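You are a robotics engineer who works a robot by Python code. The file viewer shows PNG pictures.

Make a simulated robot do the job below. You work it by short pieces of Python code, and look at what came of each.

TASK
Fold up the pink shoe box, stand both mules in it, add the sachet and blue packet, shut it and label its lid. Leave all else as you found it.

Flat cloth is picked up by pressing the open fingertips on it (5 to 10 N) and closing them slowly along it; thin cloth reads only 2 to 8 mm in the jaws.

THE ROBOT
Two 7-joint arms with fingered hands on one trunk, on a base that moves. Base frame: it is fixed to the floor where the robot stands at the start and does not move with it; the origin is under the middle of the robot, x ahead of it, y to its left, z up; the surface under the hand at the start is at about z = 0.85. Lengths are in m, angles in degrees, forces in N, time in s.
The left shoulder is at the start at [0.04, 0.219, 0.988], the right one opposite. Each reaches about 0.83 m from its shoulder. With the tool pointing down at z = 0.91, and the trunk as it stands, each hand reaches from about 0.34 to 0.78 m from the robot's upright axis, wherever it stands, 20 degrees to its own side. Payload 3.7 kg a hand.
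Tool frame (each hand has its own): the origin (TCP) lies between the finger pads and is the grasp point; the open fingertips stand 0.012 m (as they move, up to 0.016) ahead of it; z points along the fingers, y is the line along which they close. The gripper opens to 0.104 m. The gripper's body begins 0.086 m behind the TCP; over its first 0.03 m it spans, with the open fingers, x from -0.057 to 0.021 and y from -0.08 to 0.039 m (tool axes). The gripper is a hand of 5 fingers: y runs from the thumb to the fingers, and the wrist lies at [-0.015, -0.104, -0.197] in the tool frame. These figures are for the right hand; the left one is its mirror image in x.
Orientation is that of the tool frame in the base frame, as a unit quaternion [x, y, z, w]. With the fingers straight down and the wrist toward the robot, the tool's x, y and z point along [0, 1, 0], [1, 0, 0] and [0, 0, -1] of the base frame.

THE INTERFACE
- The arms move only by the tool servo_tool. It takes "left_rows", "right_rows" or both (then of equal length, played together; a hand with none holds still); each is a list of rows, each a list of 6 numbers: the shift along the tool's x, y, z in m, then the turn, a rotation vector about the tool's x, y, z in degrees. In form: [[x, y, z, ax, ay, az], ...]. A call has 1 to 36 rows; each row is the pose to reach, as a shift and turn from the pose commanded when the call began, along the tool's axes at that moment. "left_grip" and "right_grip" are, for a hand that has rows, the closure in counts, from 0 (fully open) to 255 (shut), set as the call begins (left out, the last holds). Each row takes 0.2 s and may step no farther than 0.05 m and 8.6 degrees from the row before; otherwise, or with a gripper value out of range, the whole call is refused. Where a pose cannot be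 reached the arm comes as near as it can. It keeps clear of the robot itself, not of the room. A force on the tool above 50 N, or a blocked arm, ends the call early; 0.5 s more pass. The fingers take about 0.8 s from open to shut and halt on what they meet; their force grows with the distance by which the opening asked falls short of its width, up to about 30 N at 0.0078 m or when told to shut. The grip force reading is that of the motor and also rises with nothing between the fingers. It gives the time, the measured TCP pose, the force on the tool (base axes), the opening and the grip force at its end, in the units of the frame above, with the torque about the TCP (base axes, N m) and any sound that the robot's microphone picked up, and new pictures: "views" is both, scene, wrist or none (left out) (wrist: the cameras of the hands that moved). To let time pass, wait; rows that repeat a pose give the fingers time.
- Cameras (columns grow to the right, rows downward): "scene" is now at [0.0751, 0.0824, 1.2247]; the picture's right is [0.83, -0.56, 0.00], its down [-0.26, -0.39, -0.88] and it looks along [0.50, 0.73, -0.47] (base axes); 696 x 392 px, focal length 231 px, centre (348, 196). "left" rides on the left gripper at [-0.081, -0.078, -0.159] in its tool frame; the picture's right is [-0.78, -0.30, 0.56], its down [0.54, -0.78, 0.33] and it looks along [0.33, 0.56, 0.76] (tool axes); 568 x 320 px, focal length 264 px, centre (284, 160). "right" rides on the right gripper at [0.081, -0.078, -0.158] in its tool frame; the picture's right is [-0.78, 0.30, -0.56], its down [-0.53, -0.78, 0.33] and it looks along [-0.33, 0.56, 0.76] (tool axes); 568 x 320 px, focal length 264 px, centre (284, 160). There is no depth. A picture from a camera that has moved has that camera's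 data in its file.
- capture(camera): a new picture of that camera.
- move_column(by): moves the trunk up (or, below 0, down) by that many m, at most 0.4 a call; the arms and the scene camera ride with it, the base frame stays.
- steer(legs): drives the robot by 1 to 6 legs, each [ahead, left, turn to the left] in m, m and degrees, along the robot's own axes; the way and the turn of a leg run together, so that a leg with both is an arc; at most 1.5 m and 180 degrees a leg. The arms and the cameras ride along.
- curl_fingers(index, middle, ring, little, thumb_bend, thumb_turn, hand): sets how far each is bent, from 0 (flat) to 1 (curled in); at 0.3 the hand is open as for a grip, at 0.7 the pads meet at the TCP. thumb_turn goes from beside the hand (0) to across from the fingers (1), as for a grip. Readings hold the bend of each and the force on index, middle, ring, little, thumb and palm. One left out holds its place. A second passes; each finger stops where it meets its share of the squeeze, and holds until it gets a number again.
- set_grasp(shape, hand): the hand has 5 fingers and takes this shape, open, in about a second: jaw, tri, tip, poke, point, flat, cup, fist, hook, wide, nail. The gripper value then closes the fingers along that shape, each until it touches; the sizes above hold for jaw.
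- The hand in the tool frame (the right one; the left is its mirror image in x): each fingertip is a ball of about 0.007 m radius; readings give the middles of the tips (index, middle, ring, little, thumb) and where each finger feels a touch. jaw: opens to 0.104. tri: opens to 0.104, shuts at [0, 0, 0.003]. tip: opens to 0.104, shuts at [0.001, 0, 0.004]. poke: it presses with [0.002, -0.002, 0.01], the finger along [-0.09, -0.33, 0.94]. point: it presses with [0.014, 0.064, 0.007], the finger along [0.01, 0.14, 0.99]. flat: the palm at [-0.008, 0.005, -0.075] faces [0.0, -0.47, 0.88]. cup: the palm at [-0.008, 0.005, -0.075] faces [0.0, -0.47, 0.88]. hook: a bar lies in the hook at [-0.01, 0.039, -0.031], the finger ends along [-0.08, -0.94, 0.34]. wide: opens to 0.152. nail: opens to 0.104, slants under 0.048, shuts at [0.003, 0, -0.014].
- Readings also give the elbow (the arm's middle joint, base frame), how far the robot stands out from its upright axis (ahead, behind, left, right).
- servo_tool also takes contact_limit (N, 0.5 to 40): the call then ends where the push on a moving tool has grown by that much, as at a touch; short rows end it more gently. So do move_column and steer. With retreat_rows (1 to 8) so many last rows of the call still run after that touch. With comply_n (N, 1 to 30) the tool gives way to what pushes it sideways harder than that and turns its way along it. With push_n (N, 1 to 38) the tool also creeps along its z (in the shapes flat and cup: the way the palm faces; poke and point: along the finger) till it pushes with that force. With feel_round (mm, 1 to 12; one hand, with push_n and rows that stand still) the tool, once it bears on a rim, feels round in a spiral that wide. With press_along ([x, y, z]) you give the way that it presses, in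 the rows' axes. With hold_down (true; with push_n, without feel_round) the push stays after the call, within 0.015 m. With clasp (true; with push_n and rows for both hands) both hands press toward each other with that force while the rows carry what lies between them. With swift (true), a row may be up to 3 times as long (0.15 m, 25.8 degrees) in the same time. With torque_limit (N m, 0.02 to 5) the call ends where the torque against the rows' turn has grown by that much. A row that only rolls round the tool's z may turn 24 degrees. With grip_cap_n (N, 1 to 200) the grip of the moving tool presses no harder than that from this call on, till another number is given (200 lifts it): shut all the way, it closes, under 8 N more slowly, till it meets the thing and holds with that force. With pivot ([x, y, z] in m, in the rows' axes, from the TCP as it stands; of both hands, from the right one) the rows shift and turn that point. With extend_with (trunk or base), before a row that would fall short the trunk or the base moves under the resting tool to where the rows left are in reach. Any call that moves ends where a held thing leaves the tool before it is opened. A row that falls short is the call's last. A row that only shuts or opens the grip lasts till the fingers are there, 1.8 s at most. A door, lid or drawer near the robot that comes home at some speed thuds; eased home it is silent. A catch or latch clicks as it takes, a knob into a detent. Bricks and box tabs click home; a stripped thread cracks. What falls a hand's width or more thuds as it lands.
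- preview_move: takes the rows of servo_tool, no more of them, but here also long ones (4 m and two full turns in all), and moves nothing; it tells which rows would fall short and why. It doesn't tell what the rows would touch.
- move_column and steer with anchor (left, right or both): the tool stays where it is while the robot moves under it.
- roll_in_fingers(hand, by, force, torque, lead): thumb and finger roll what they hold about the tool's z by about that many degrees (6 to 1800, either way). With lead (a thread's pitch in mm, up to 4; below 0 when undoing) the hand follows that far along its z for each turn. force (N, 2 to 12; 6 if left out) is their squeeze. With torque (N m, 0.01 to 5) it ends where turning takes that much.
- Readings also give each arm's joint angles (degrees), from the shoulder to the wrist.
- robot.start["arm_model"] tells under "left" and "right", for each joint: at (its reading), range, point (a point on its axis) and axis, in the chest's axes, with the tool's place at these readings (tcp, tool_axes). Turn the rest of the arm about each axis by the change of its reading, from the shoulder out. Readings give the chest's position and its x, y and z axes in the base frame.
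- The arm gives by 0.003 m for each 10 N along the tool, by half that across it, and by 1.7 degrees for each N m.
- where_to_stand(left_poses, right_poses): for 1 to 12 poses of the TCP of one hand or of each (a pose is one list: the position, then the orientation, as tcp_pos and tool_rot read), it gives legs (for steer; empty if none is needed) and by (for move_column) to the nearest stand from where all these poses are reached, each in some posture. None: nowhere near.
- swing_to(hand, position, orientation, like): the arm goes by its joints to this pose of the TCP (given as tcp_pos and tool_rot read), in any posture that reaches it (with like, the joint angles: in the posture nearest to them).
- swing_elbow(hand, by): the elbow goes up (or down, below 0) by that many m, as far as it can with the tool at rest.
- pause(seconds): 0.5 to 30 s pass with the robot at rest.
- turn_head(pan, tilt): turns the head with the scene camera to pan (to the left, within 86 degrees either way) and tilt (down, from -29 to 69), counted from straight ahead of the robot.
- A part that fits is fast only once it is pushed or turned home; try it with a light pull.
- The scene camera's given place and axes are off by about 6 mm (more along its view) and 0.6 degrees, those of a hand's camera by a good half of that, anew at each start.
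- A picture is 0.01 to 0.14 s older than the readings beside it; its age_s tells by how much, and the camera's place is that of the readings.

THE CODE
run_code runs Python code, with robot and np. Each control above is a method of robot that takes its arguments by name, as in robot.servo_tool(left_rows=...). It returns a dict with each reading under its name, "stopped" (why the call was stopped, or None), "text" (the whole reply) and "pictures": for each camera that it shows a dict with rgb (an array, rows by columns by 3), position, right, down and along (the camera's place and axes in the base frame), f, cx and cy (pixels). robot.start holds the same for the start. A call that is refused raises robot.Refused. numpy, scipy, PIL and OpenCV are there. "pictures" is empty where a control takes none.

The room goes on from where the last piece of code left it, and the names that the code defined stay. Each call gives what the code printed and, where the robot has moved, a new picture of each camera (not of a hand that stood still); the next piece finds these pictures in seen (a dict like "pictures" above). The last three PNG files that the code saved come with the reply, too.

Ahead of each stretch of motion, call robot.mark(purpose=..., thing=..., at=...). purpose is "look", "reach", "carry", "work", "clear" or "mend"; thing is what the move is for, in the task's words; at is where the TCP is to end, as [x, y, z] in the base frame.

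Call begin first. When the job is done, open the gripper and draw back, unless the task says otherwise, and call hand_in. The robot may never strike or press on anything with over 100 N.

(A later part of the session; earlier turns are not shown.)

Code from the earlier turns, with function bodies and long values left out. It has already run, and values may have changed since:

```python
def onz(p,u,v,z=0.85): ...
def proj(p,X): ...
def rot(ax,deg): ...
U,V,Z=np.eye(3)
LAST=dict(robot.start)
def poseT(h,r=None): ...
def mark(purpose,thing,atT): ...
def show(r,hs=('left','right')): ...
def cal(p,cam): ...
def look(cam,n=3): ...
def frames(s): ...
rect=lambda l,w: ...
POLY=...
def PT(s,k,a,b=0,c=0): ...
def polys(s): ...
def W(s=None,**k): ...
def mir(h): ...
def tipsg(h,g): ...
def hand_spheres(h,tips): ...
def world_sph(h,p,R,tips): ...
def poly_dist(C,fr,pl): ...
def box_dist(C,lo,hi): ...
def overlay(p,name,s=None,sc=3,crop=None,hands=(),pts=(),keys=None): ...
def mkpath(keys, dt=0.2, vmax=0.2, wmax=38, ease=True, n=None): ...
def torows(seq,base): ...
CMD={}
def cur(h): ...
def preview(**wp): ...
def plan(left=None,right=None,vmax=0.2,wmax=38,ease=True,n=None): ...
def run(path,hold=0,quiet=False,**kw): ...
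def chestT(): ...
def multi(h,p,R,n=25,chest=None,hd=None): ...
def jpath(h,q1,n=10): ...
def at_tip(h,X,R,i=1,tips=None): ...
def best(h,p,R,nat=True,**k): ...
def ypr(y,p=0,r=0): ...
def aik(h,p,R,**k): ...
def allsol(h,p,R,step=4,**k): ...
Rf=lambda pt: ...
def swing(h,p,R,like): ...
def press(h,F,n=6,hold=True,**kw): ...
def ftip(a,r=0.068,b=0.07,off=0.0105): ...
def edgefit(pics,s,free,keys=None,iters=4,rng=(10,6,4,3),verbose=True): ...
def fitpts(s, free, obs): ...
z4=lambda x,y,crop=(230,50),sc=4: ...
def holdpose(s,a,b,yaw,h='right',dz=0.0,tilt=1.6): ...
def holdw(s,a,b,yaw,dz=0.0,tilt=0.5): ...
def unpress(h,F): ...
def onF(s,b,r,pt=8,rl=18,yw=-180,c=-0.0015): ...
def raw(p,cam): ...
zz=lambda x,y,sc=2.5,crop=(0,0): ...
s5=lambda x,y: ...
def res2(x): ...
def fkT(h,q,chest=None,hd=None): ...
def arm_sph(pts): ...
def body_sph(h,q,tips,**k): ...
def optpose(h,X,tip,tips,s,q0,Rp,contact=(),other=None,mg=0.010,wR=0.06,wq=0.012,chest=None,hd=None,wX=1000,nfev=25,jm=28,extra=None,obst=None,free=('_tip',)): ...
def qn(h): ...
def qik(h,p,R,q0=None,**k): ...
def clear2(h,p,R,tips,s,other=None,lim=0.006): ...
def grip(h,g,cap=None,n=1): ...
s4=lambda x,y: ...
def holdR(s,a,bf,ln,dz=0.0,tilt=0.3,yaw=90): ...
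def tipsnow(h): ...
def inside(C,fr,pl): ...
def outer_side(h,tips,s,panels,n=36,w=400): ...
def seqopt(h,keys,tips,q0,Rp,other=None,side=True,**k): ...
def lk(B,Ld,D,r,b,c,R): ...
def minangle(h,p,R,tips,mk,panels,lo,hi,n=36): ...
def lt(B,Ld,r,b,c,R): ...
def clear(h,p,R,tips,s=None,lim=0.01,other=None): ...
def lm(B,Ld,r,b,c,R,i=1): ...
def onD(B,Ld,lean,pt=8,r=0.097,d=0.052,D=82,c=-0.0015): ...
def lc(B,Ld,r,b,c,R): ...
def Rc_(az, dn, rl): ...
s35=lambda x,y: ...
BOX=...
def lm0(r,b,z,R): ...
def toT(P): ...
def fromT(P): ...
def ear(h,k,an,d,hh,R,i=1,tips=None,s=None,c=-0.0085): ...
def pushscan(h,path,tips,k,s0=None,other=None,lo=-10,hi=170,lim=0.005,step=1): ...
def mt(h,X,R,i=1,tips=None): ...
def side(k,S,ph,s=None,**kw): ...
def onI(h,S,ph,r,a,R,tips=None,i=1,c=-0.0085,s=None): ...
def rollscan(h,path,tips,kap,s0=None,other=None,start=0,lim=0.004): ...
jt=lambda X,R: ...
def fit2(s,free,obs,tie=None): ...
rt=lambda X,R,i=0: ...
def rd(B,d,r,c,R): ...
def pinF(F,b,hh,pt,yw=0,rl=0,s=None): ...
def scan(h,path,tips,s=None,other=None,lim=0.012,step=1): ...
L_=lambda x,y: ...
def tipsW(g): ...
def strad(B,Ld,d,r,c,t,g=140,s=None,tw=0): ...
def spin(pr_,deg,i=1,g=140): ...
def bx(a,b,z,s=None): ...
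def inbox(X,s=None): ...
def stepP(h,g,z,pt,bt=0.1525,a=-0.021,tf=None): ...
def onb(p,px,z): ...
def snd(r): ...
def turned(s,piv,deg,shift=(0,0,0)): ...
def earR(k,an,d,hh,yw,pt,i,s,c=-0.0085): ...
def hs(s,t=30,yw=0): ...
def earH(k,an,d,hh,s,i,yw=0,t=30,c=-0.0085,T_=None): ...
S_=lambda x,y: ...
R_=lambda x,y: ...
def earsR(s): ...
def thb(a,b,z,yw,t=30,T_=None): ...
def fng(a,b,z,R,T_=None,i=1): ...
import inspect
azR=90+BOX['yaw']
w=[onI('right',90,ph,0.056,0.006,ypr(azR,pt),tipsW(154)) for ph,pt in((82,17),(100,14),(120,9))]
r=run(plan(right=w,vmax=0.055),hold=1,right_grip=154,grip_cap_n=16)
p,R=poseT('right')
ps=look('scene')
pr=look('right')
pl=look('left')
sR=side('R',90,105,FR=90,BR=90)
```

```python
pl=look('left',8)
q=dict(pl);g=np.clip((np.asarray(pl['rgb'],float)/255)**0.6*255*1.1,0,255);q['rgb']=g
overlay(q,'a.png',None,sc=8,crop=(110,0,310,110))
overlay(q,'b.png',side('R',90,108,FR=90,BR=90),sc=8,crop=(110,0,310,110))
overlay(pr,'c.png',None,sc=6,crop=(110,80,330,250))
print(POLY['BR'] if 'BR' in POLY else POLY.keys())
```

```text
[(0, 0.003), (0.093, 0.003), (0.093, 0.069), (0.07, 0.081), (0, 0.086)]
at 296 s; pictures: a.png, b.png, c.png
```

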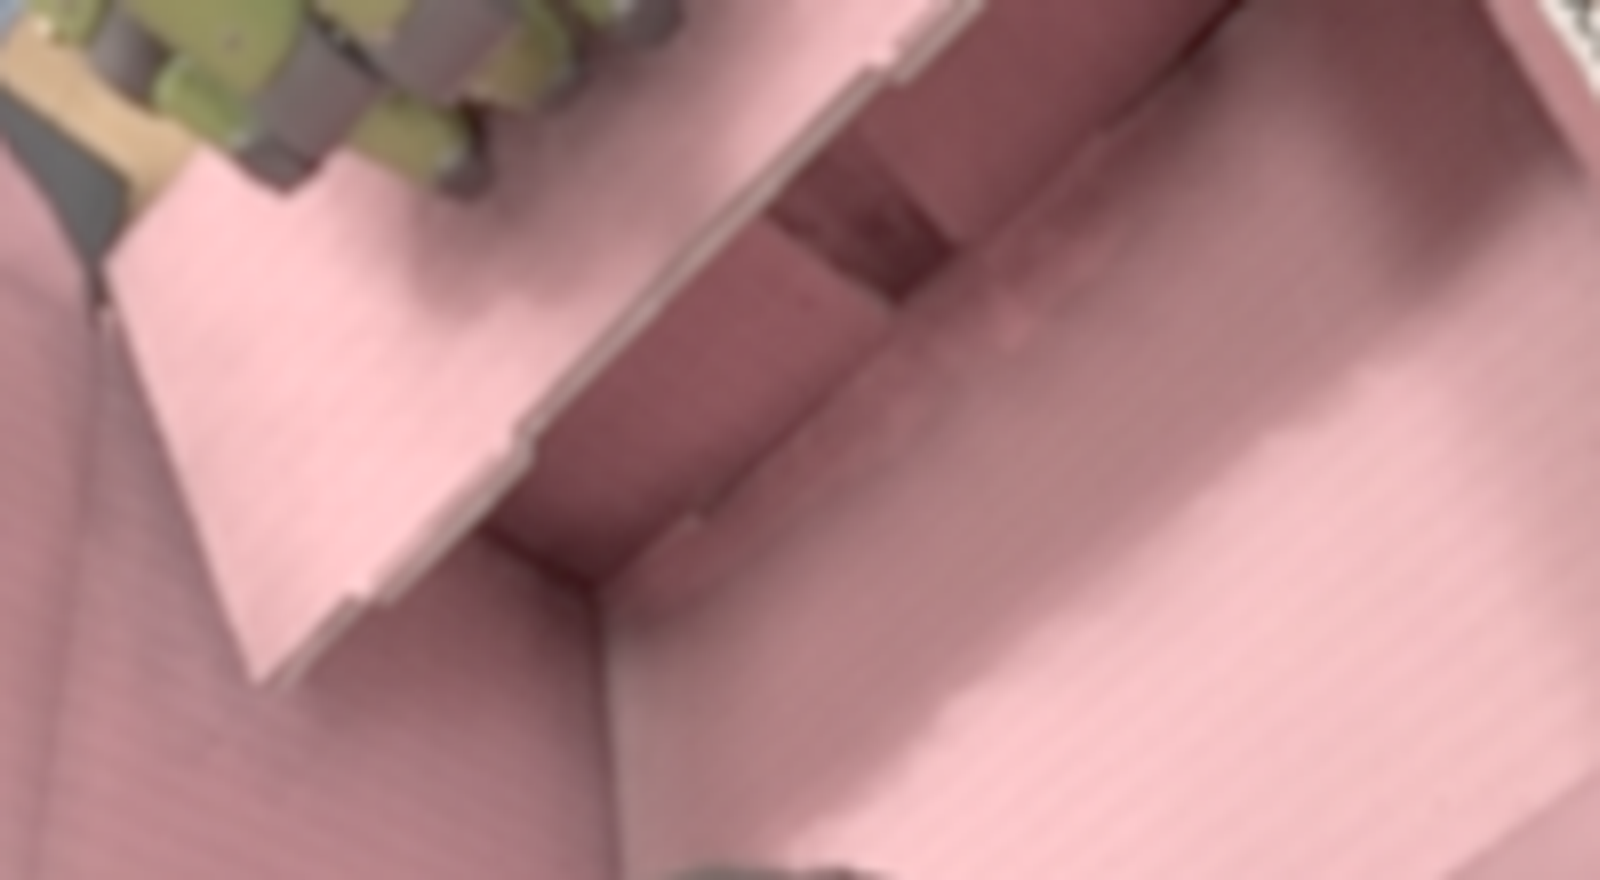

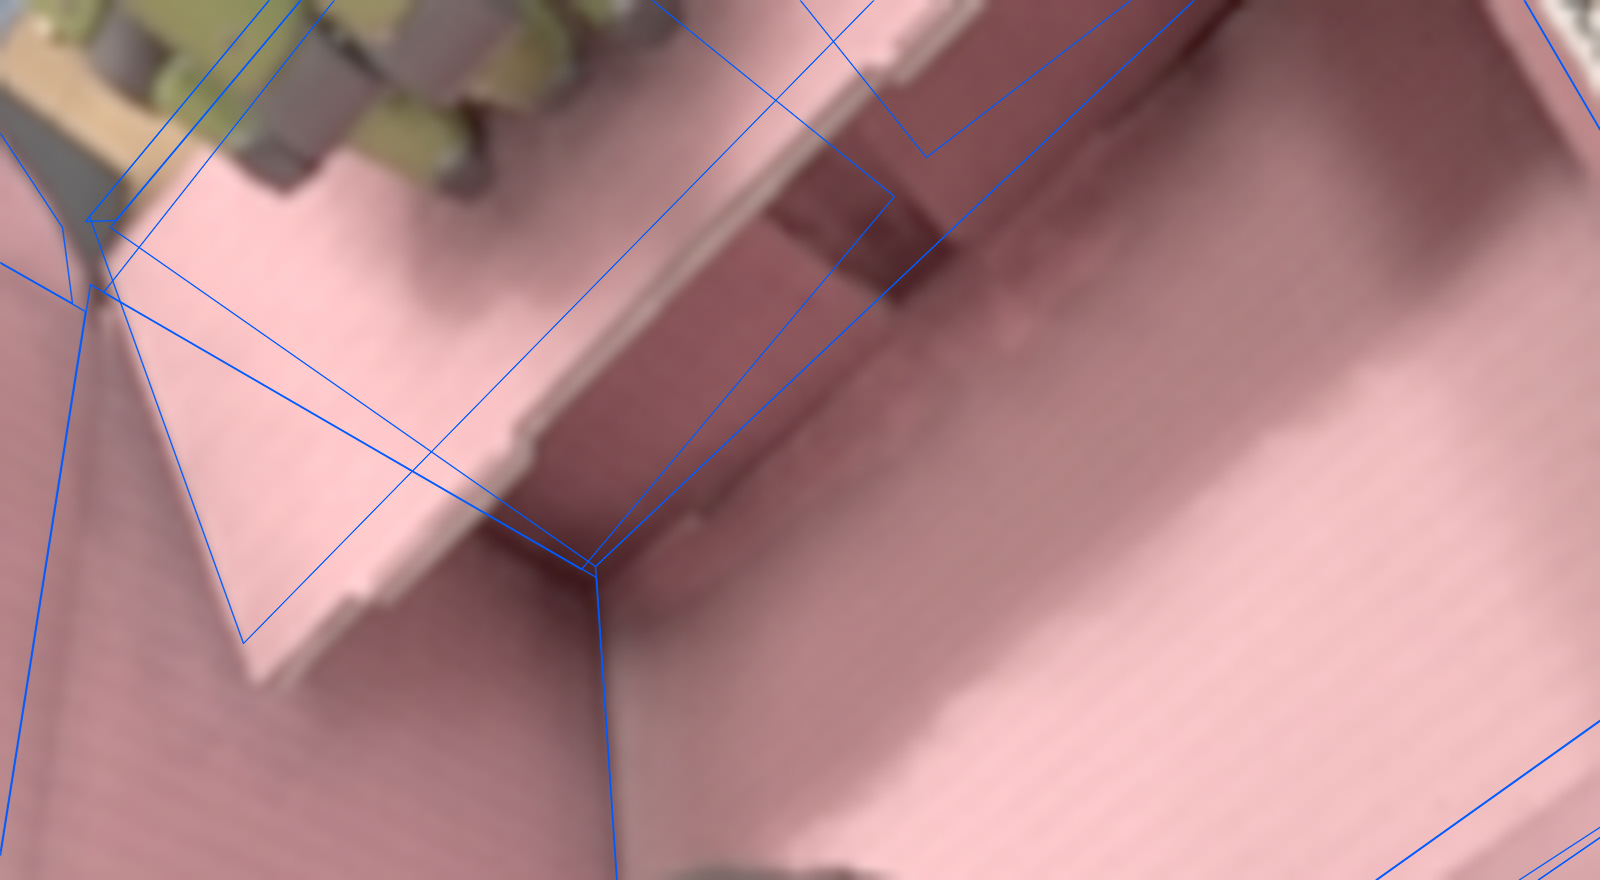

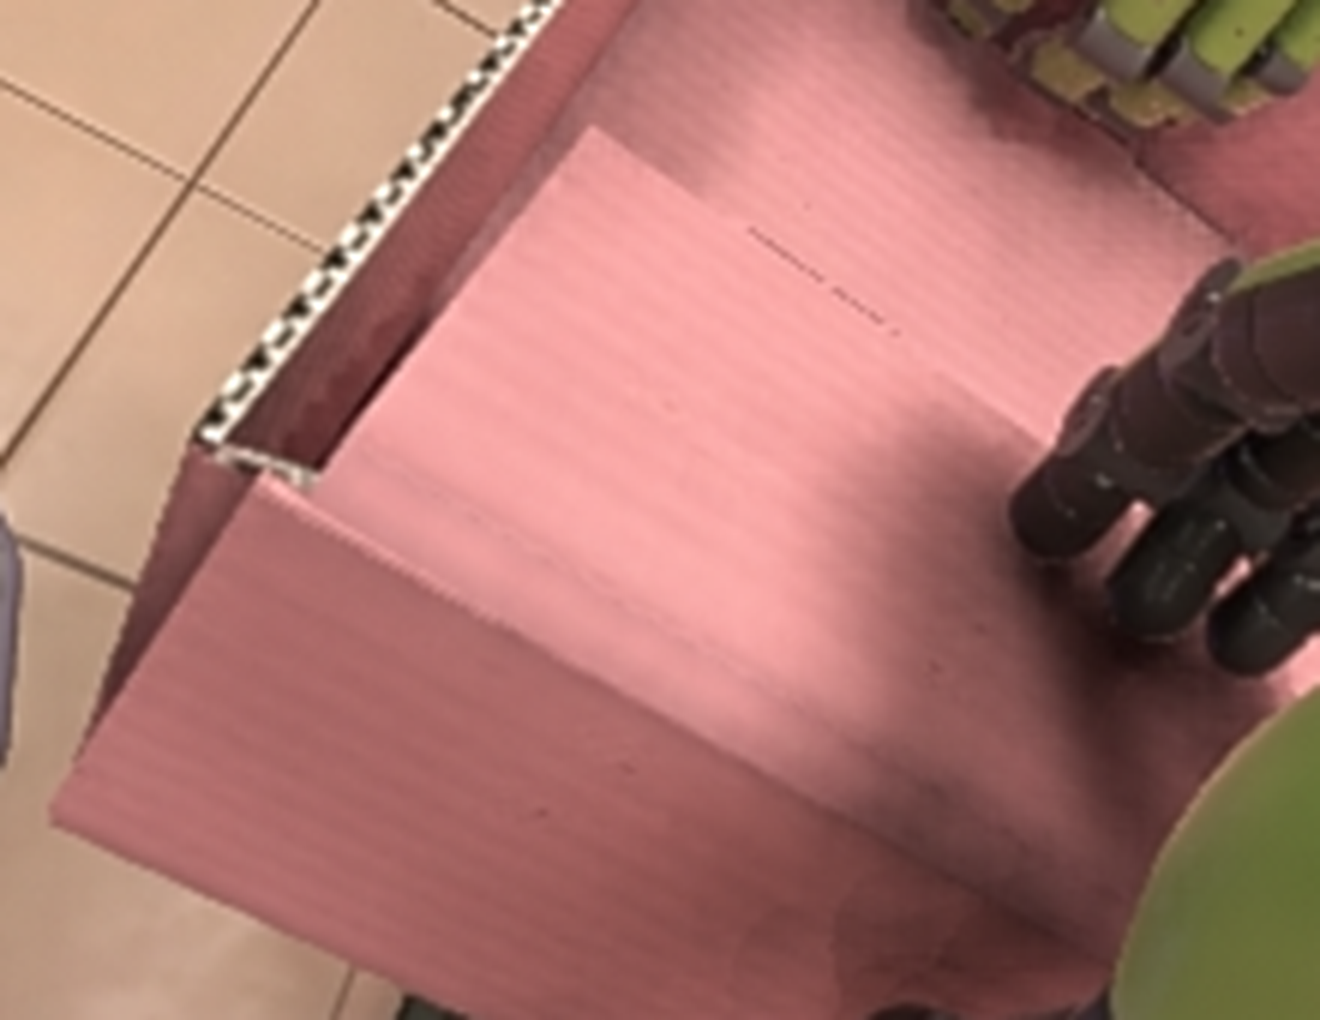

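```python
print({k:POLY[k] for k in ('SR','TR','IR','F','FR')})
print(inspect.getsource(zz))
def zp(x,y,sc,c): return np.array([(x+0.5)/sc-0.5+c[0],(y+0.5)/sc-0.5+c[1]])
R_=lambda x,y:zp(x,y,6,(110,80));L_=lambda x,y:zp(x,y,8,(110,0));S_=lambda x,y:zp(x,y,8,(380,195))
def tri3(*obs):
    A=np.zeros((3,3));b=np.zeros(3)
    for p,px in obs:
        d=p['along']+p['right']*(px[0]-p['cx'])/p['f']+p['down']*(px[1]-p['cy'])/p['f'];d=d/np.linalg.norm(d)
        M=np.eye(3)-np.outer(d,d);A+=M;b+=M@p['position']
    X=np.linalg.solve(A,b);return toT(X),[np.round(proj(p,X)-px,1) for p,px in obs]
for n,o in dict(Iback=[(pl,L_(258,685)),(ps,S_(160,187))],Ifront=[(pr,R_(592,125)),(ps,S_(203,772))],Stop=[(pr,R_(255,480)),(ps,S_(610,785))],Ftop=[(pr,R_(197,440)),(ps,S_(612,832))],base=[(pr,R_(52,820)),(ps,S_(510,940))]).items():
    X,e=tri3(*o);print(n,inbox(X),e)
for n,px in dict(corner=L_(597,585),bear=L_(895,305),fear=L_(955,250)).items():
    print(n,[inbox(toT(onz(pl,px,z))) for z in (0.853,0.856,0.859)])
```

```text
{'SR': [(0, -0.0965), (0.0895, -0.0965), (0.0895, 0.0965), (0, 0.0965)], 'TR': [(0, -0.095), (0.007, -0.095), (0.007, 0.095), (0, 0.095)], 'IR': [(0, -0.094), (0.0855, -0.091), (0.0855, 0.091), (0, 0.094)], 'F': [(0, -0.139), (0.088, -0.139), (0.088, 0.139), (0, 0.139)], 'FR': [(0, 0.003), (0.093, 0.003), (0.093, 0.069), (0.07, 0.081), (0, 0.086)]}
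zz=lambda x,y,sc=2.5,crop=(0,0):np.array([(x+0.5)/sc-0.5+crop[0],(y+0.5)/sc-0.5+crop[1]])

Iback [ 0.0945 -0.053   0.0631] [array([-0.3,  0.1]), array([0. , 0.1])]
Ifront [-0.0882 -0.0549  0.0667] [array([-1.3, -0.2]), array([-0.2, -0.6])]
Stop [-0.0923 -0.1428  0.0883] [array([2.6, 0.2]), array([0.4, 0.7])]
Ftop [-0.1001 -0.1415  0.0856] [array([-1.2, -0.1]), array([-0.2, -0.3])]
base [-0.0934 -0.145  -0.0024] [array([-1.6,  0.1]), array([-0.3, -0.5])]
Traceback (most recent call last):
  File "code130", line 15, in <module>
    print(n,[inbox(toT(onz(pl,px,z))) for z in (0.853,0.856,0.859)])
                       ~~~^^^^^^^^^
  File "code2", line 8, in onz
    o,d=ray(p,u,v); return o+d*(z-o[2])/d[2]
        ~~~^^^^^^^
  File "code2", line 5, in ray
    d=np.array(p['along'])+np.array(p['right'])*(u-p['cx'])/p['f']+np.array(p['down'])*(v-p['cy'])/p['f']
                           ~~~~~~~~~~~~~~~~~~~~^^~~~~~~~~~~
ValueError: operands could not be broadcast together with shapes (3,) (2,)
at 296 s; pictures: none, as the robot has not moved
```

```python
for n,px in dict(corner=L_(597,585),bear=L_(895,305),fear=L_(955,250),slotb=L_(700,515),slotf=L_(1105,130)).items():
    print(n,[inbox(toT(onz(pl,px[0],px[1],z))) for z in (0.853,0.856,0.859)])
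def onb_(p,px,z): return inbox(toT(onz(p,px[0],px[1],z+BOX['z'])))
for n,px in dict(Stop=R_(255,480),crease1=R_(345,445),crease2=R_(700,655),edge2=R_(700,745),ear0=R_(208,440),ear1=R_(315,478),Ftop=R_(197,440),Iedge0=R_(325,465),Icorner=R_(592,125)).items():
    print(n,[onb_(pr,px,z) for z in (0.083,0.086,0.089)])
```

```text
corner [array([ 0.0957, -0.1355,  0.0005]), array([ 0.0922, -0.1293,  0.0035]), array([ 0.0887, -0.1231,  0.0065])]
bear [array([ 0.0167, -0.1355,  0.0005]), array([ 0.0146, -0.1293,  0.0035]), array([ 0.0125, -0.1231,  0.0065])]
fear [array([ 0.0023, -0.1351,  0.0005]), array([ 0.0004, -0.1289,  0.0035]), array([-0.0014, -0.1227,  0.0065])]
slotb [array([ 0.0678, -0.1283,  0.0005]), array([ 0.0648, -0.1222,  0.0035]), array([ 0.0618, -0.1161,  0.0065])]
slotf [array([-0.031 , -0.13  ,  0.0005]), array([-0.0323, -0.1239,  0.0035]), array([-0.0335, -0.1178,  0.0065])]
Stop [array([-0.0937, -0.1402,  0.083 ]), array([-0.0936, -0.1421,  0.086 ]), array([-0.0934, -0.144 ,  0.089 ])]
crease1 [array([-0.089 , -0.1317,  0.083 ]), array([-0.089 , -0.1338,  0.086 ]), array([-0.089 , -0.1359,  0.089 ])]
crease2 [array([-0.0476, -0.1317,  0.083 ]), array([-0.0484, -0.1337,  0.086 ]), array([-0.0493, -0.1358,  0.089 ])]
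edge2 [array([-0.0437, -0.1413,  0.083 ]), array([-0.0447, -0.1431,  0.086 ]), array([-0.0456, -0.145 ,  0.089 ])]
ear0 [array([-0.0991, -0.139 ,  0.083 ]), array([-0.0988, -0.1409,  0.086 ]), array([-0.0986, -0.1428,  0.089 ])]
ear1 [array([-0.0895, -0.1367,  0.083 ]), array([-0.0895, -0.1387,  0.086 ]), array([-0.0894, -0.1407,  0.089 ])]
Ftop [array([-0.0998, -0.1396,  0.083 ]), array([-0.0995, -0.1415,  0.086 ]), array([-0.0993, -0.1434,  0.089 ])]
Iedge0 [array([-0.0895, -0.1349,  0.083 ]), array([-0.0894, -0.1369,  0.086 ]), array([-0.0894, -0.1389,  0.089 ])]
Icorner [array([-0.0872, -0.0723,  0.083 ]), array([-0.0872, -0.0756,  0.086 ]), array([-0.0872, -0.0789,  0.089 ])]
at 296 s; pictures: none, as the robot has not moved
```

```python
p,R=poseT('right');Bv=rot(Z,BOX['yaw'])@V
CMD['right']=(p+np.array([0,0,-0.0097])-Bv*0.003,ypr(azR,9))
tgt=(p-Bv*0.009+Z*0.003,ypr(azR,9))
mark('mend','right inner wall of the shoe box',tgt[0])
r=run(plan(right=[tgt],n=3),hold=1);snd(r)
p,R=poseT('right');print(inbox(p),[inbox(p+R@np.array(t)) for t in LAST['right_fingertips']])
pl=look('left',6);pr=look('right')
q=dict(pl);q['rgb']=np.clip((np.asarray(pl['rgb'],float)/255)**0.6*255*1.1,0,255)
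overlay(q,'a.png',None,sc=8,crop=(110,0,310,110))
overlay(pr,'c.png',None,sc=6,crop=(110,80,330,250))
```

```text
t 297.2 stopped None []
  right p [0.4291 0.2361 0.9358] z [ 0.02  0.16 -0.99] y [0.12 0.98 0.16] F [0.3 1.1 2.2] open 0.06 ff [0.0, 3.3, 0.1, 0.1, 0.1, 0.0] q [26.2, 55.2, -16.9, 120.3, 99.1, -81.0, -40.3]
  >> ['left_touch: [[-0.0088, 0.0052, 0.0035], [0.0114, 0.0052, 0.0034], [0.0284, 0.0071, -0.0007], [0.0418, 0.0083, -0.014], [0.0012, -0.0038, 0.0012]]', 'right_touch: [-, [-0.0103, 0.0387, 0.0132], -, -, -]', "right joints allow a turn about the tool's z of: [60.0, -160.0]"]
SOUND: []
[-0.0059 -0.126   0.0833] [array([-0.0119, -0.089 ,  0.0847]), array([ 0.0055, -0.0877,  0.0844]), array([ 0.0223, -0.0893,  0.0883]), array([ 0.0364, -0.089 ,  0.1016]), array([-0.0065, -0.1634,  0.0743])]
at 297 s; pictures: scene, right, a.png, c.png
```

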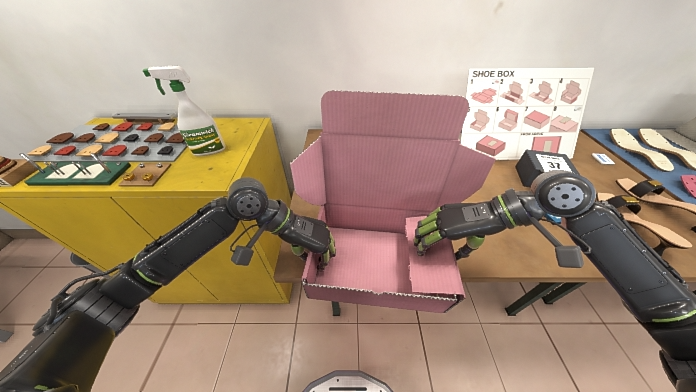

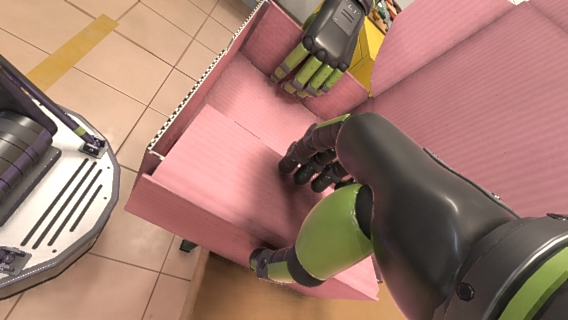

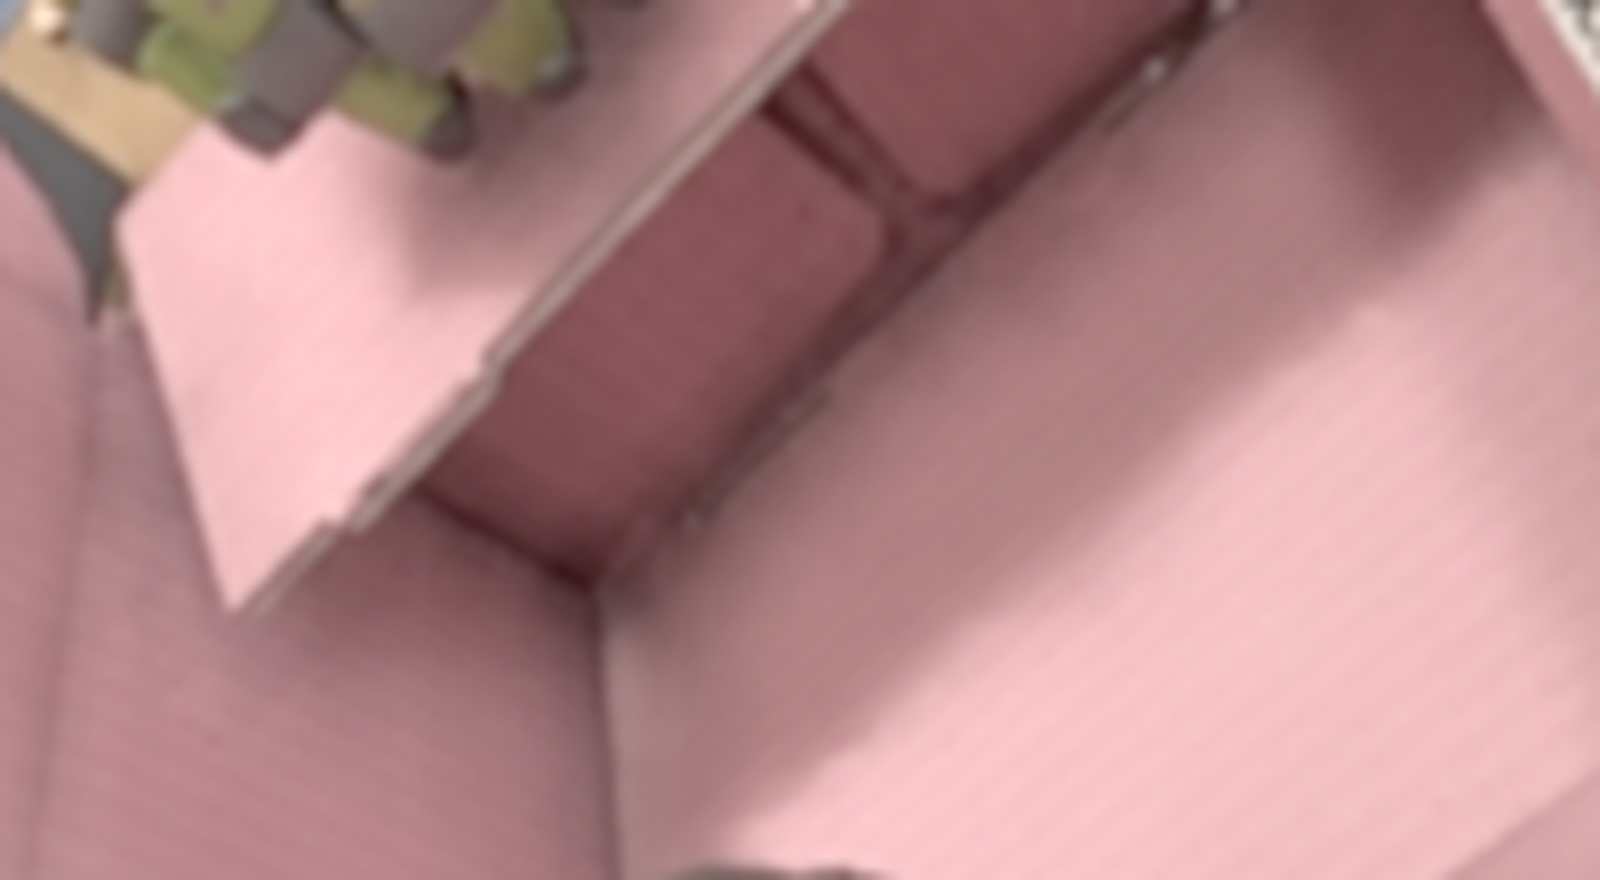

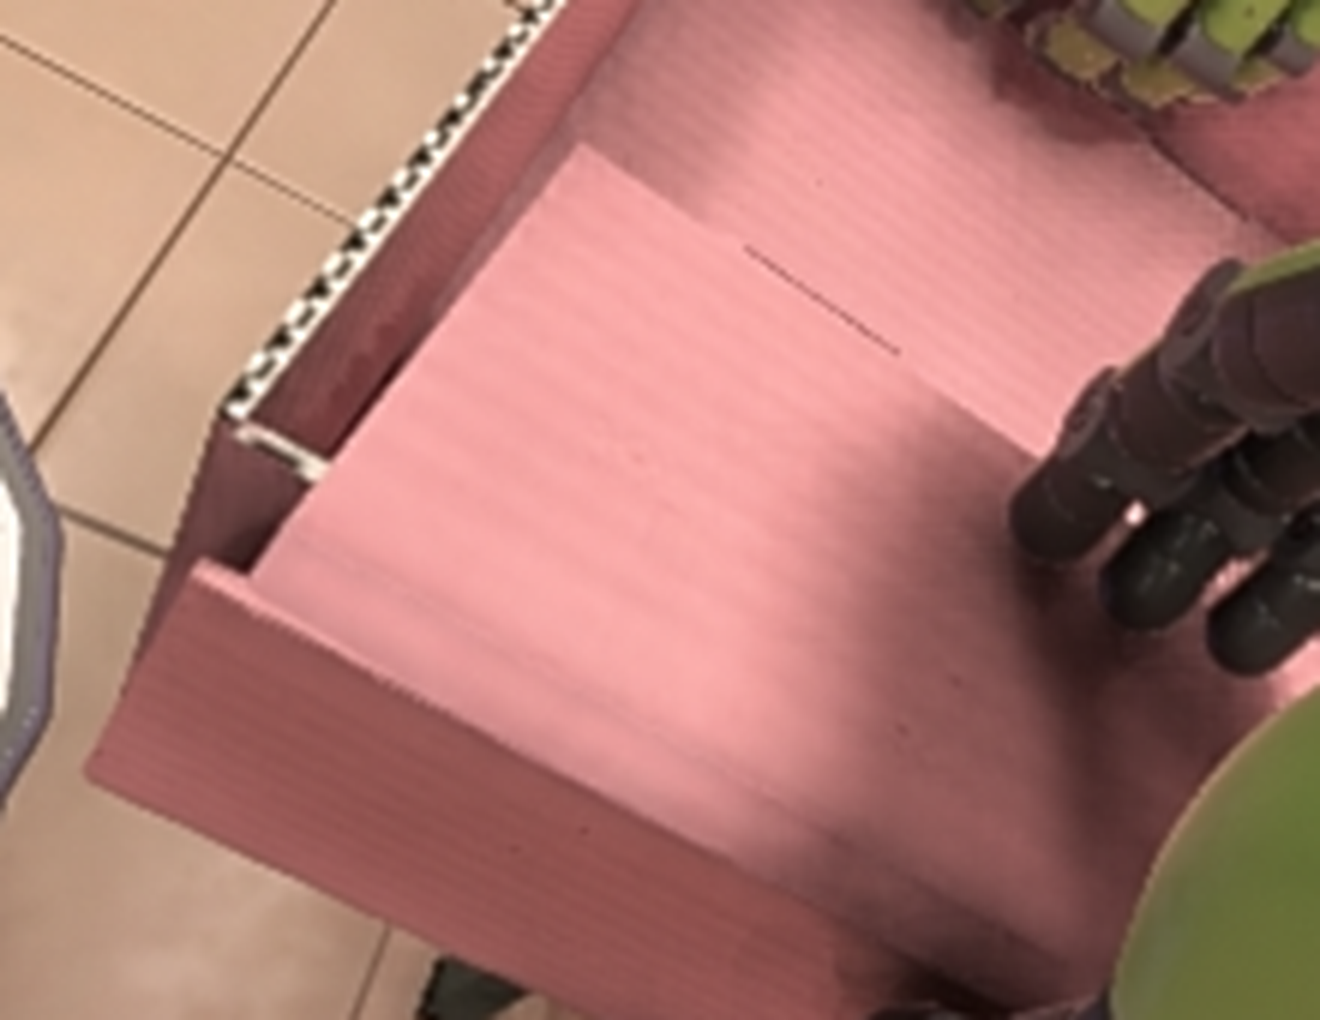

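```python
ps=look('scene')
for n,px in dict(Stop=R_(197,568),crease1=R_(285,532),ear0=R_(232,418),ear1=R_(322,468),Icorner=R_(578,143),base=R_(85,775)).items():
    print(n,[onb_(pr,px,z) for z in ((0.083,0.086,0.089) if n not in('Icorner','base') else (0.0,0.066,0.07))])
overlay(ps,'c.png',None,sc=8,crop=(380,195,490,320))
```

```text
Stop [array([-0.0935, -0.1532,  0.083 ]), array([-0.0934, -0.1547,  0.086 ]), array([-0.0932, -0.1563,  0.089 ])]
crease1 [array([-0.089 , -0.1454,  0.083 ]), array([-0.089 , -0.1471,  0.086 ]), array([-0.0889, -0.1488,  0.089 ])]
ear0 [array([-0.0992, -0.1372,  0.083 ]), array([-0.099 , -0.1391,  0.086 ]), array([-0.0987, -0.141 ,  0.089 ])]
ear1 [array([-0.0897, -0.137 ,  0.083 ]), array([-0.0896, -0.1389,  0.086 ]), array([-0.0896, -0.1408,  0.089 ])]
Icorner [array([-0.0884,  0.009 ,  0.    ]), array([-0.0877, -0.0592,  0.066 ]), array([-0.0876, -0.0633,  0.07  ])]
base [array([-0.0936, -0.1435,  0.    ]), array([-0.0914, -0.1684,  0.066 ]), array([-0.0912, -0.17  ,  0.07  ])]
at 297 s; pictures: c.png
```

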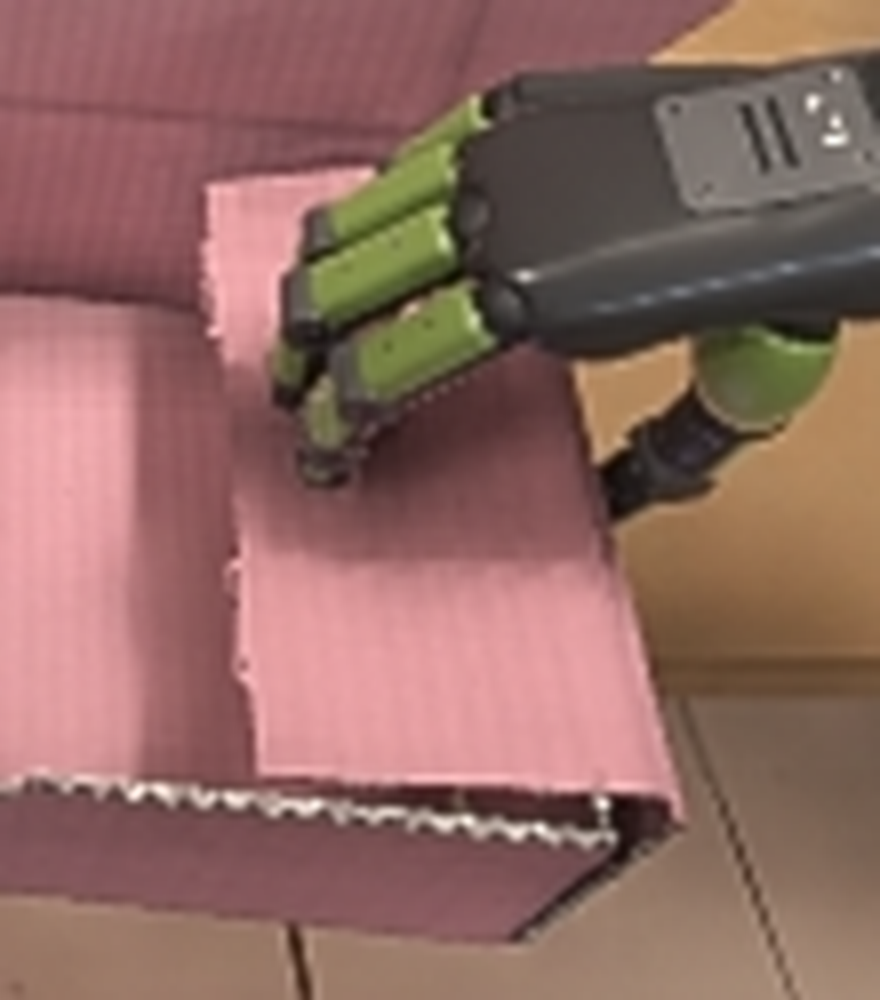

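```python
R1=ypr(azR,5);w=[at_tip('right',bx(0.006,-0.0955,0.074),ypr(azR,8),1,tipsW(180)),at_tip('right',bx(0.006,-0.097,0.061),R1,1,tipsW(180))]
for p,R in w:print(inbox(p),inbox(p+R@tipsW(180)[4]))
mark('work','right inner wall of the shoe box',w[-1][0])
r=run(plan(right=w,vmax=0.03,ease=False),hold=0,right_grip=180,grip_cap_n=16,contact_limit=16);snd(r)
p,R=poseT('right');print(inbox(p),[inbox(p+R@np.array(t)) for t in LAST['right_fingertips']])
pl=look('left',6);pr=look('right')
q=dict(pl);q['rgb']=np.clip((np.asarray(pl['rgb'],float)/255)**0.6*255*1.1,0,255)
overlay(q,'a.png',None,sc=8,crop=(110,0,310,110))
overlay(pr,'c.png',None,sc=6,crop=(110,80,330,250))
```

```text
[-0.005  -0.1255  0.0741] [-0.005  -0.1556  0.0671]
[-0.005  -0.127   0.0626] [-0.005  -0.1574  0.0572]
t 298.7 stopped None []
  right p [0.4307 0.2363 0.915 ] z [ 0.01  0.09 -1.  ] y [0.11 0.99 0.09] F [ 0.6 -1.1  3.9] open 0.0379 ff [2.0, 0.4, 0.6, 0.0, 3.6, 0.0] q [27.4, 54.4, -20.8, 120.1, 94.4, -82.1, -39.5]
  >> ['left_touch: [[-0.009, 0.0047, 0.0026], [0.0107, 0.0062, 0.0028], [0.0281, 0.0074, -0.0013], [0.042, 0.0085, -0.0133], [0.0014, -0.0044, 0.0002]]', 'right_touch: [[0.0052, 0.019, 0.0073], [-0.011, 0.0199, 0.0062], [-0.0277, 0.0173, 0.0035], -, [0.0003, -0.0187, 0.0027]]', "right joints allow a turn about the tool's z of: [70.0, -170.0]"]
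SOUND: []
[-0.0043 -0.1255  0.0625] [array([-0.0096, -0.1006,  0.0614]), array([ 0.0064, -0.0999,  0.0614]), array([ 0.0239, -0.1029,  0.0635]), array([ 0.0376, -0.1038,  0.0765]), array([-0.0044, -0.15  ,  0.058 ])]
at 299 s; pictures: scene, right, a.png, c.png
```

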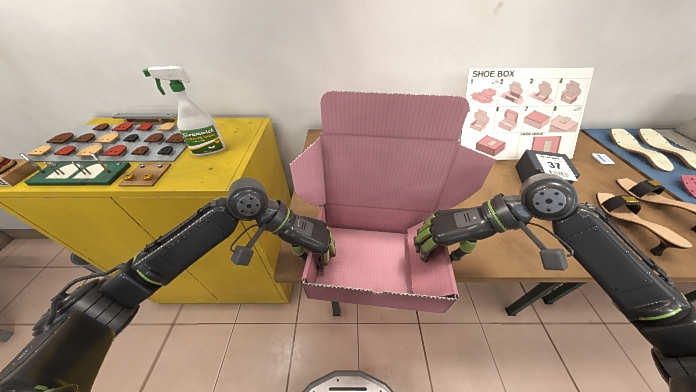

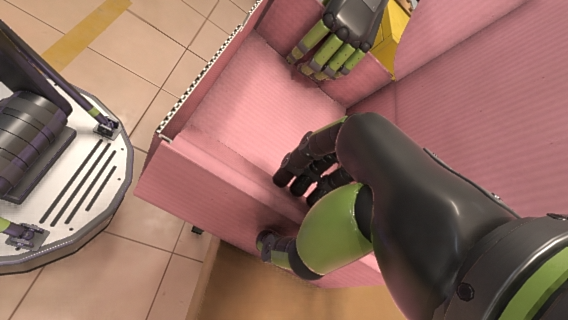

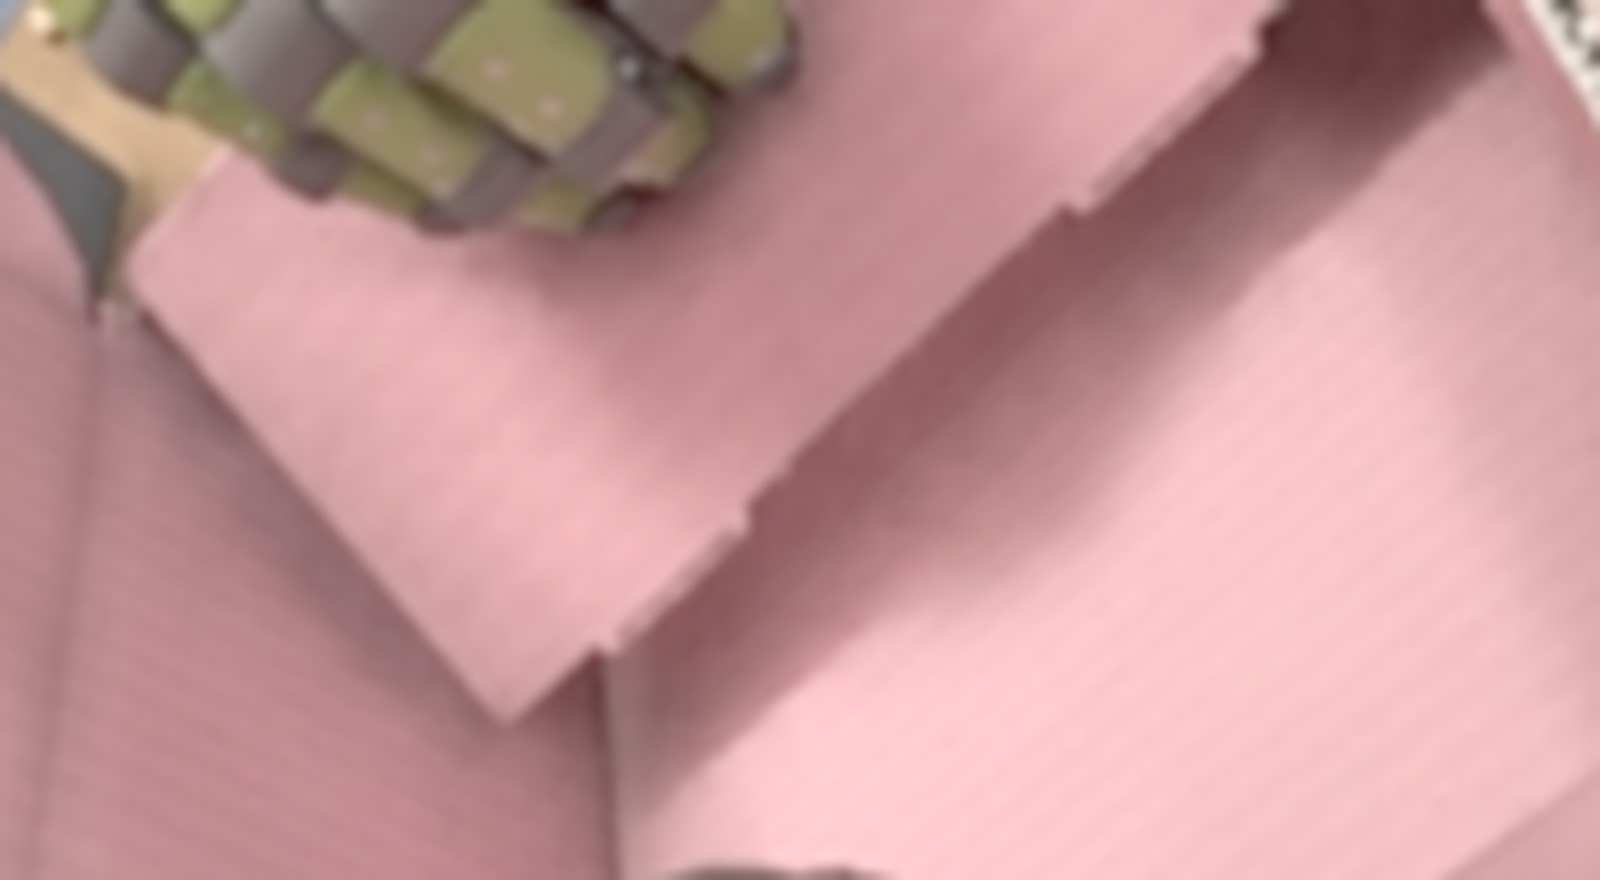

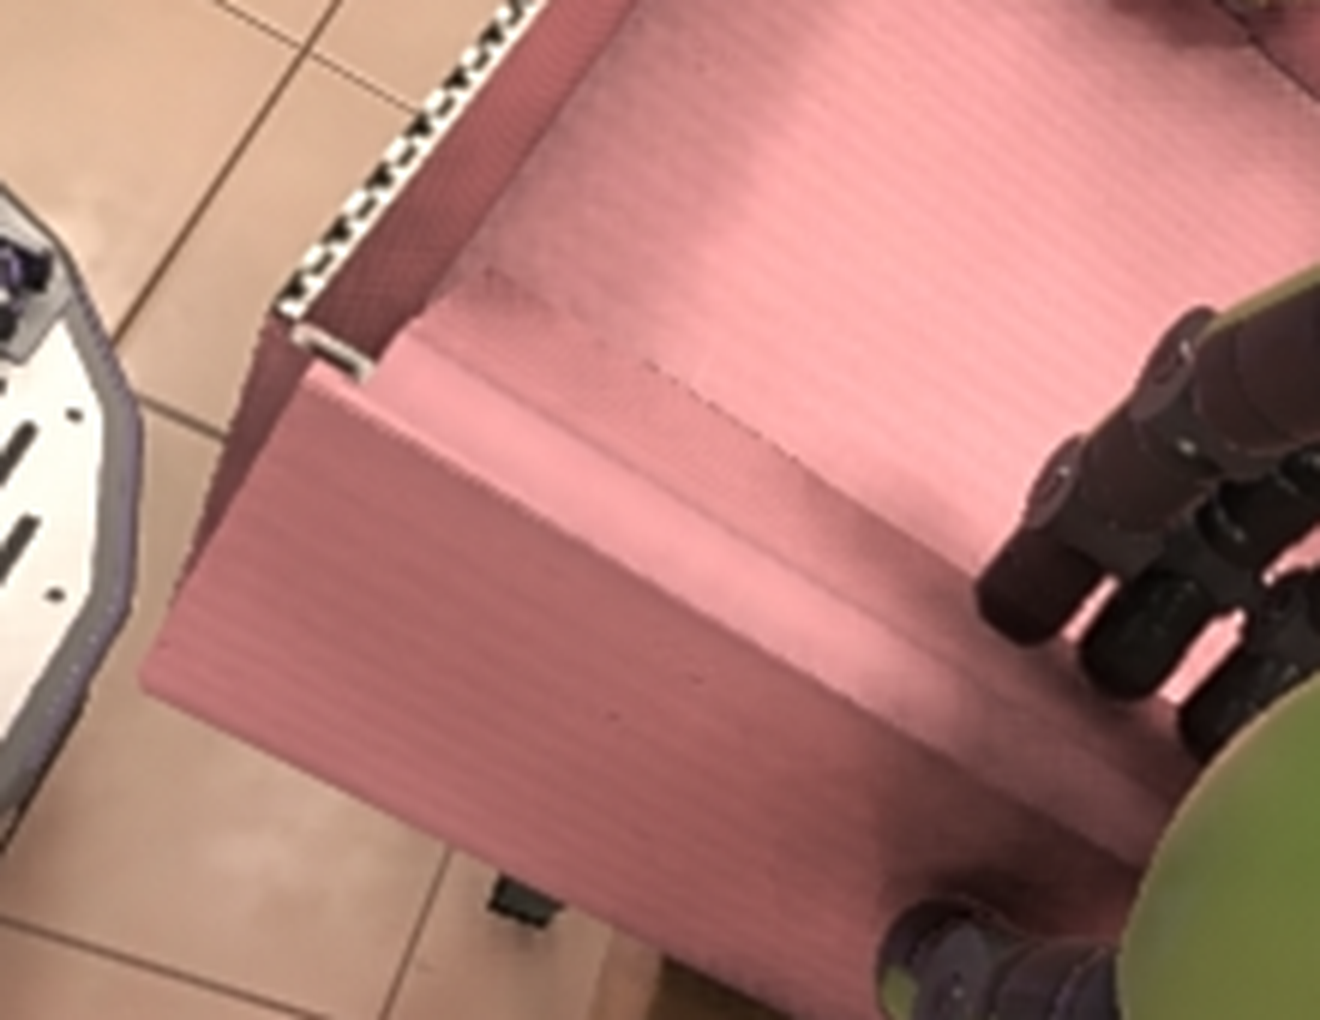

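```python
R0=ypr(azR,0);w=[(bx(-0.002,-0.129,0.047),ypr(azR,2)),(bx(0.0,-0.1325,0.036),R0)]
preview(right=w)
mark('work','right inner wall of the shoe box',w[-1][0])
r=run(plan(right=w,vmax=0.05,ease=False),right_grip=203,grip_cap_n=16);snd(r)
p,R=poseT('right');print(inbox(p),[inbox(p+R@np.array(t)) for t in LAST['right_fingertips']])
if abs(toT(LAST['right_contact_force'])[2])<10:
    r=run(plan(right=[(bx(0.0,-0.139,0.036),R0)],n=2),hold=3,right_grip=255,grip_cap_n=30);snd(r)
    p,R=poseT('right');print(inbox(p),[inbox(p+R@np.array(t)) for t in LAST['right_fingertips']])
pl=look('left',6);pr=look('right')
q=dict(pl);q['rgb']=np.clip((np.asarray(pl['rgb'],float)/255)**0.6*255*1.1,0,255)
overlay(q,'a.png',None,sc=8,crop=(110,0,310,110))
overlay(pr,'c.png',None,sc=6,crop=(110,60,330,230))
```

```text
every row is in reach
right fingertips at the last pose, as now bent (base frame): [[0.284, 0.412, 0.884], [0.299, 0.419, 0.885], [0.316, 0.421, 0.887], [0.329, 0.427, 0.9], [0.304, 0.368, 0.886]]
t 299.9 stopped None []
  right p [0.4352 0.2307 0.889 ] z [ 0. -0. -1.] y [ 0.12  0.99 -0.  ] F [-0.1  0.9  2.9] open 0.0277 ff [2.7, 0.2, 0.2, 0.0, 2.1, 0.0] q [28.2, 53.2, -24.9, 118.9, 88.8, -83.3, -39.4]
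  >> ['left_touch: [[-0.0092, 0.0051, 0.0025], [0.0107, 0.0061, 0.003], [0.0277, 0.0071, -0.0009], [0.0414, 0.0083, -0.0129], [0.0014, -0.0045, 0.0012]]', 'right_touch: [[0.0052, 0.0132, 0.005], -, -, -, [0.0011, -0.0138, 0.0017]]', "right joints allow a turn about the tool's z of: [100.0, -170.0]"]
SOUND: []
[ 0.0008 -0.1306  0.0365] [array([-0.0052, -0.112 ,  0.0336]), array([ 0.012 , -0.1106,  0.0336]), array([ 0.0283, -0.1118,  0.0361]), array([ 0.0428, -0.1112,  0.0487]), array([-0.    , -0.1507,  0.0348])]
t 301.4 stopped None []
  right p [0.4347 0.2217 0.8878] z [ 0. -0. -1.] y [ 0.12  0.99 -0.  ] F [ 1.1 -4.5 -0.6] open 0.0135 ff [13.9, 3.7, 0.2, 0.0, 21.4, 0.1] q [27.4, 54.4, -24.0, 118.6, 89.4, -83.1, -40.6]
  >> ['left_mean force: [-0.25, 0.57, 21.77]', 'left_touch: [[-0.0088, 0.0051, 0.0035], [0.0104, 0.0059, 0.0028], [0.0277, 0.008, -0.001], [0.0422, 0.0081, -0.0134], [0.0007, -0.0041, 0.0013]]', 'right_mean force: [-0.31, 1.52, 0.0]', 'right_touch: [[0.0088, 0.0043, 0.0019], [-0.0094, 0.0041, 0.0008], -, -, [0.0008, -0.0043, 0.0001]]', "right joints allow a turn about the tool's z of: [100.0, -170.0]"]
SOUND: []
[ 0.0013 -0.1396  0.0353] [array([-0.0083, -0.1302,  0.0338]), array([ 0.0121, -0.1294,  0.0341]), array([ 0.0284, -0.1283,  0.0378]), array([ 0.0444, -0.1277,  0.047 ]), array([-0.0002, -0.1487,  0.0351])]
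at 301 s; pictures: scene, right, a.png, c.png
```

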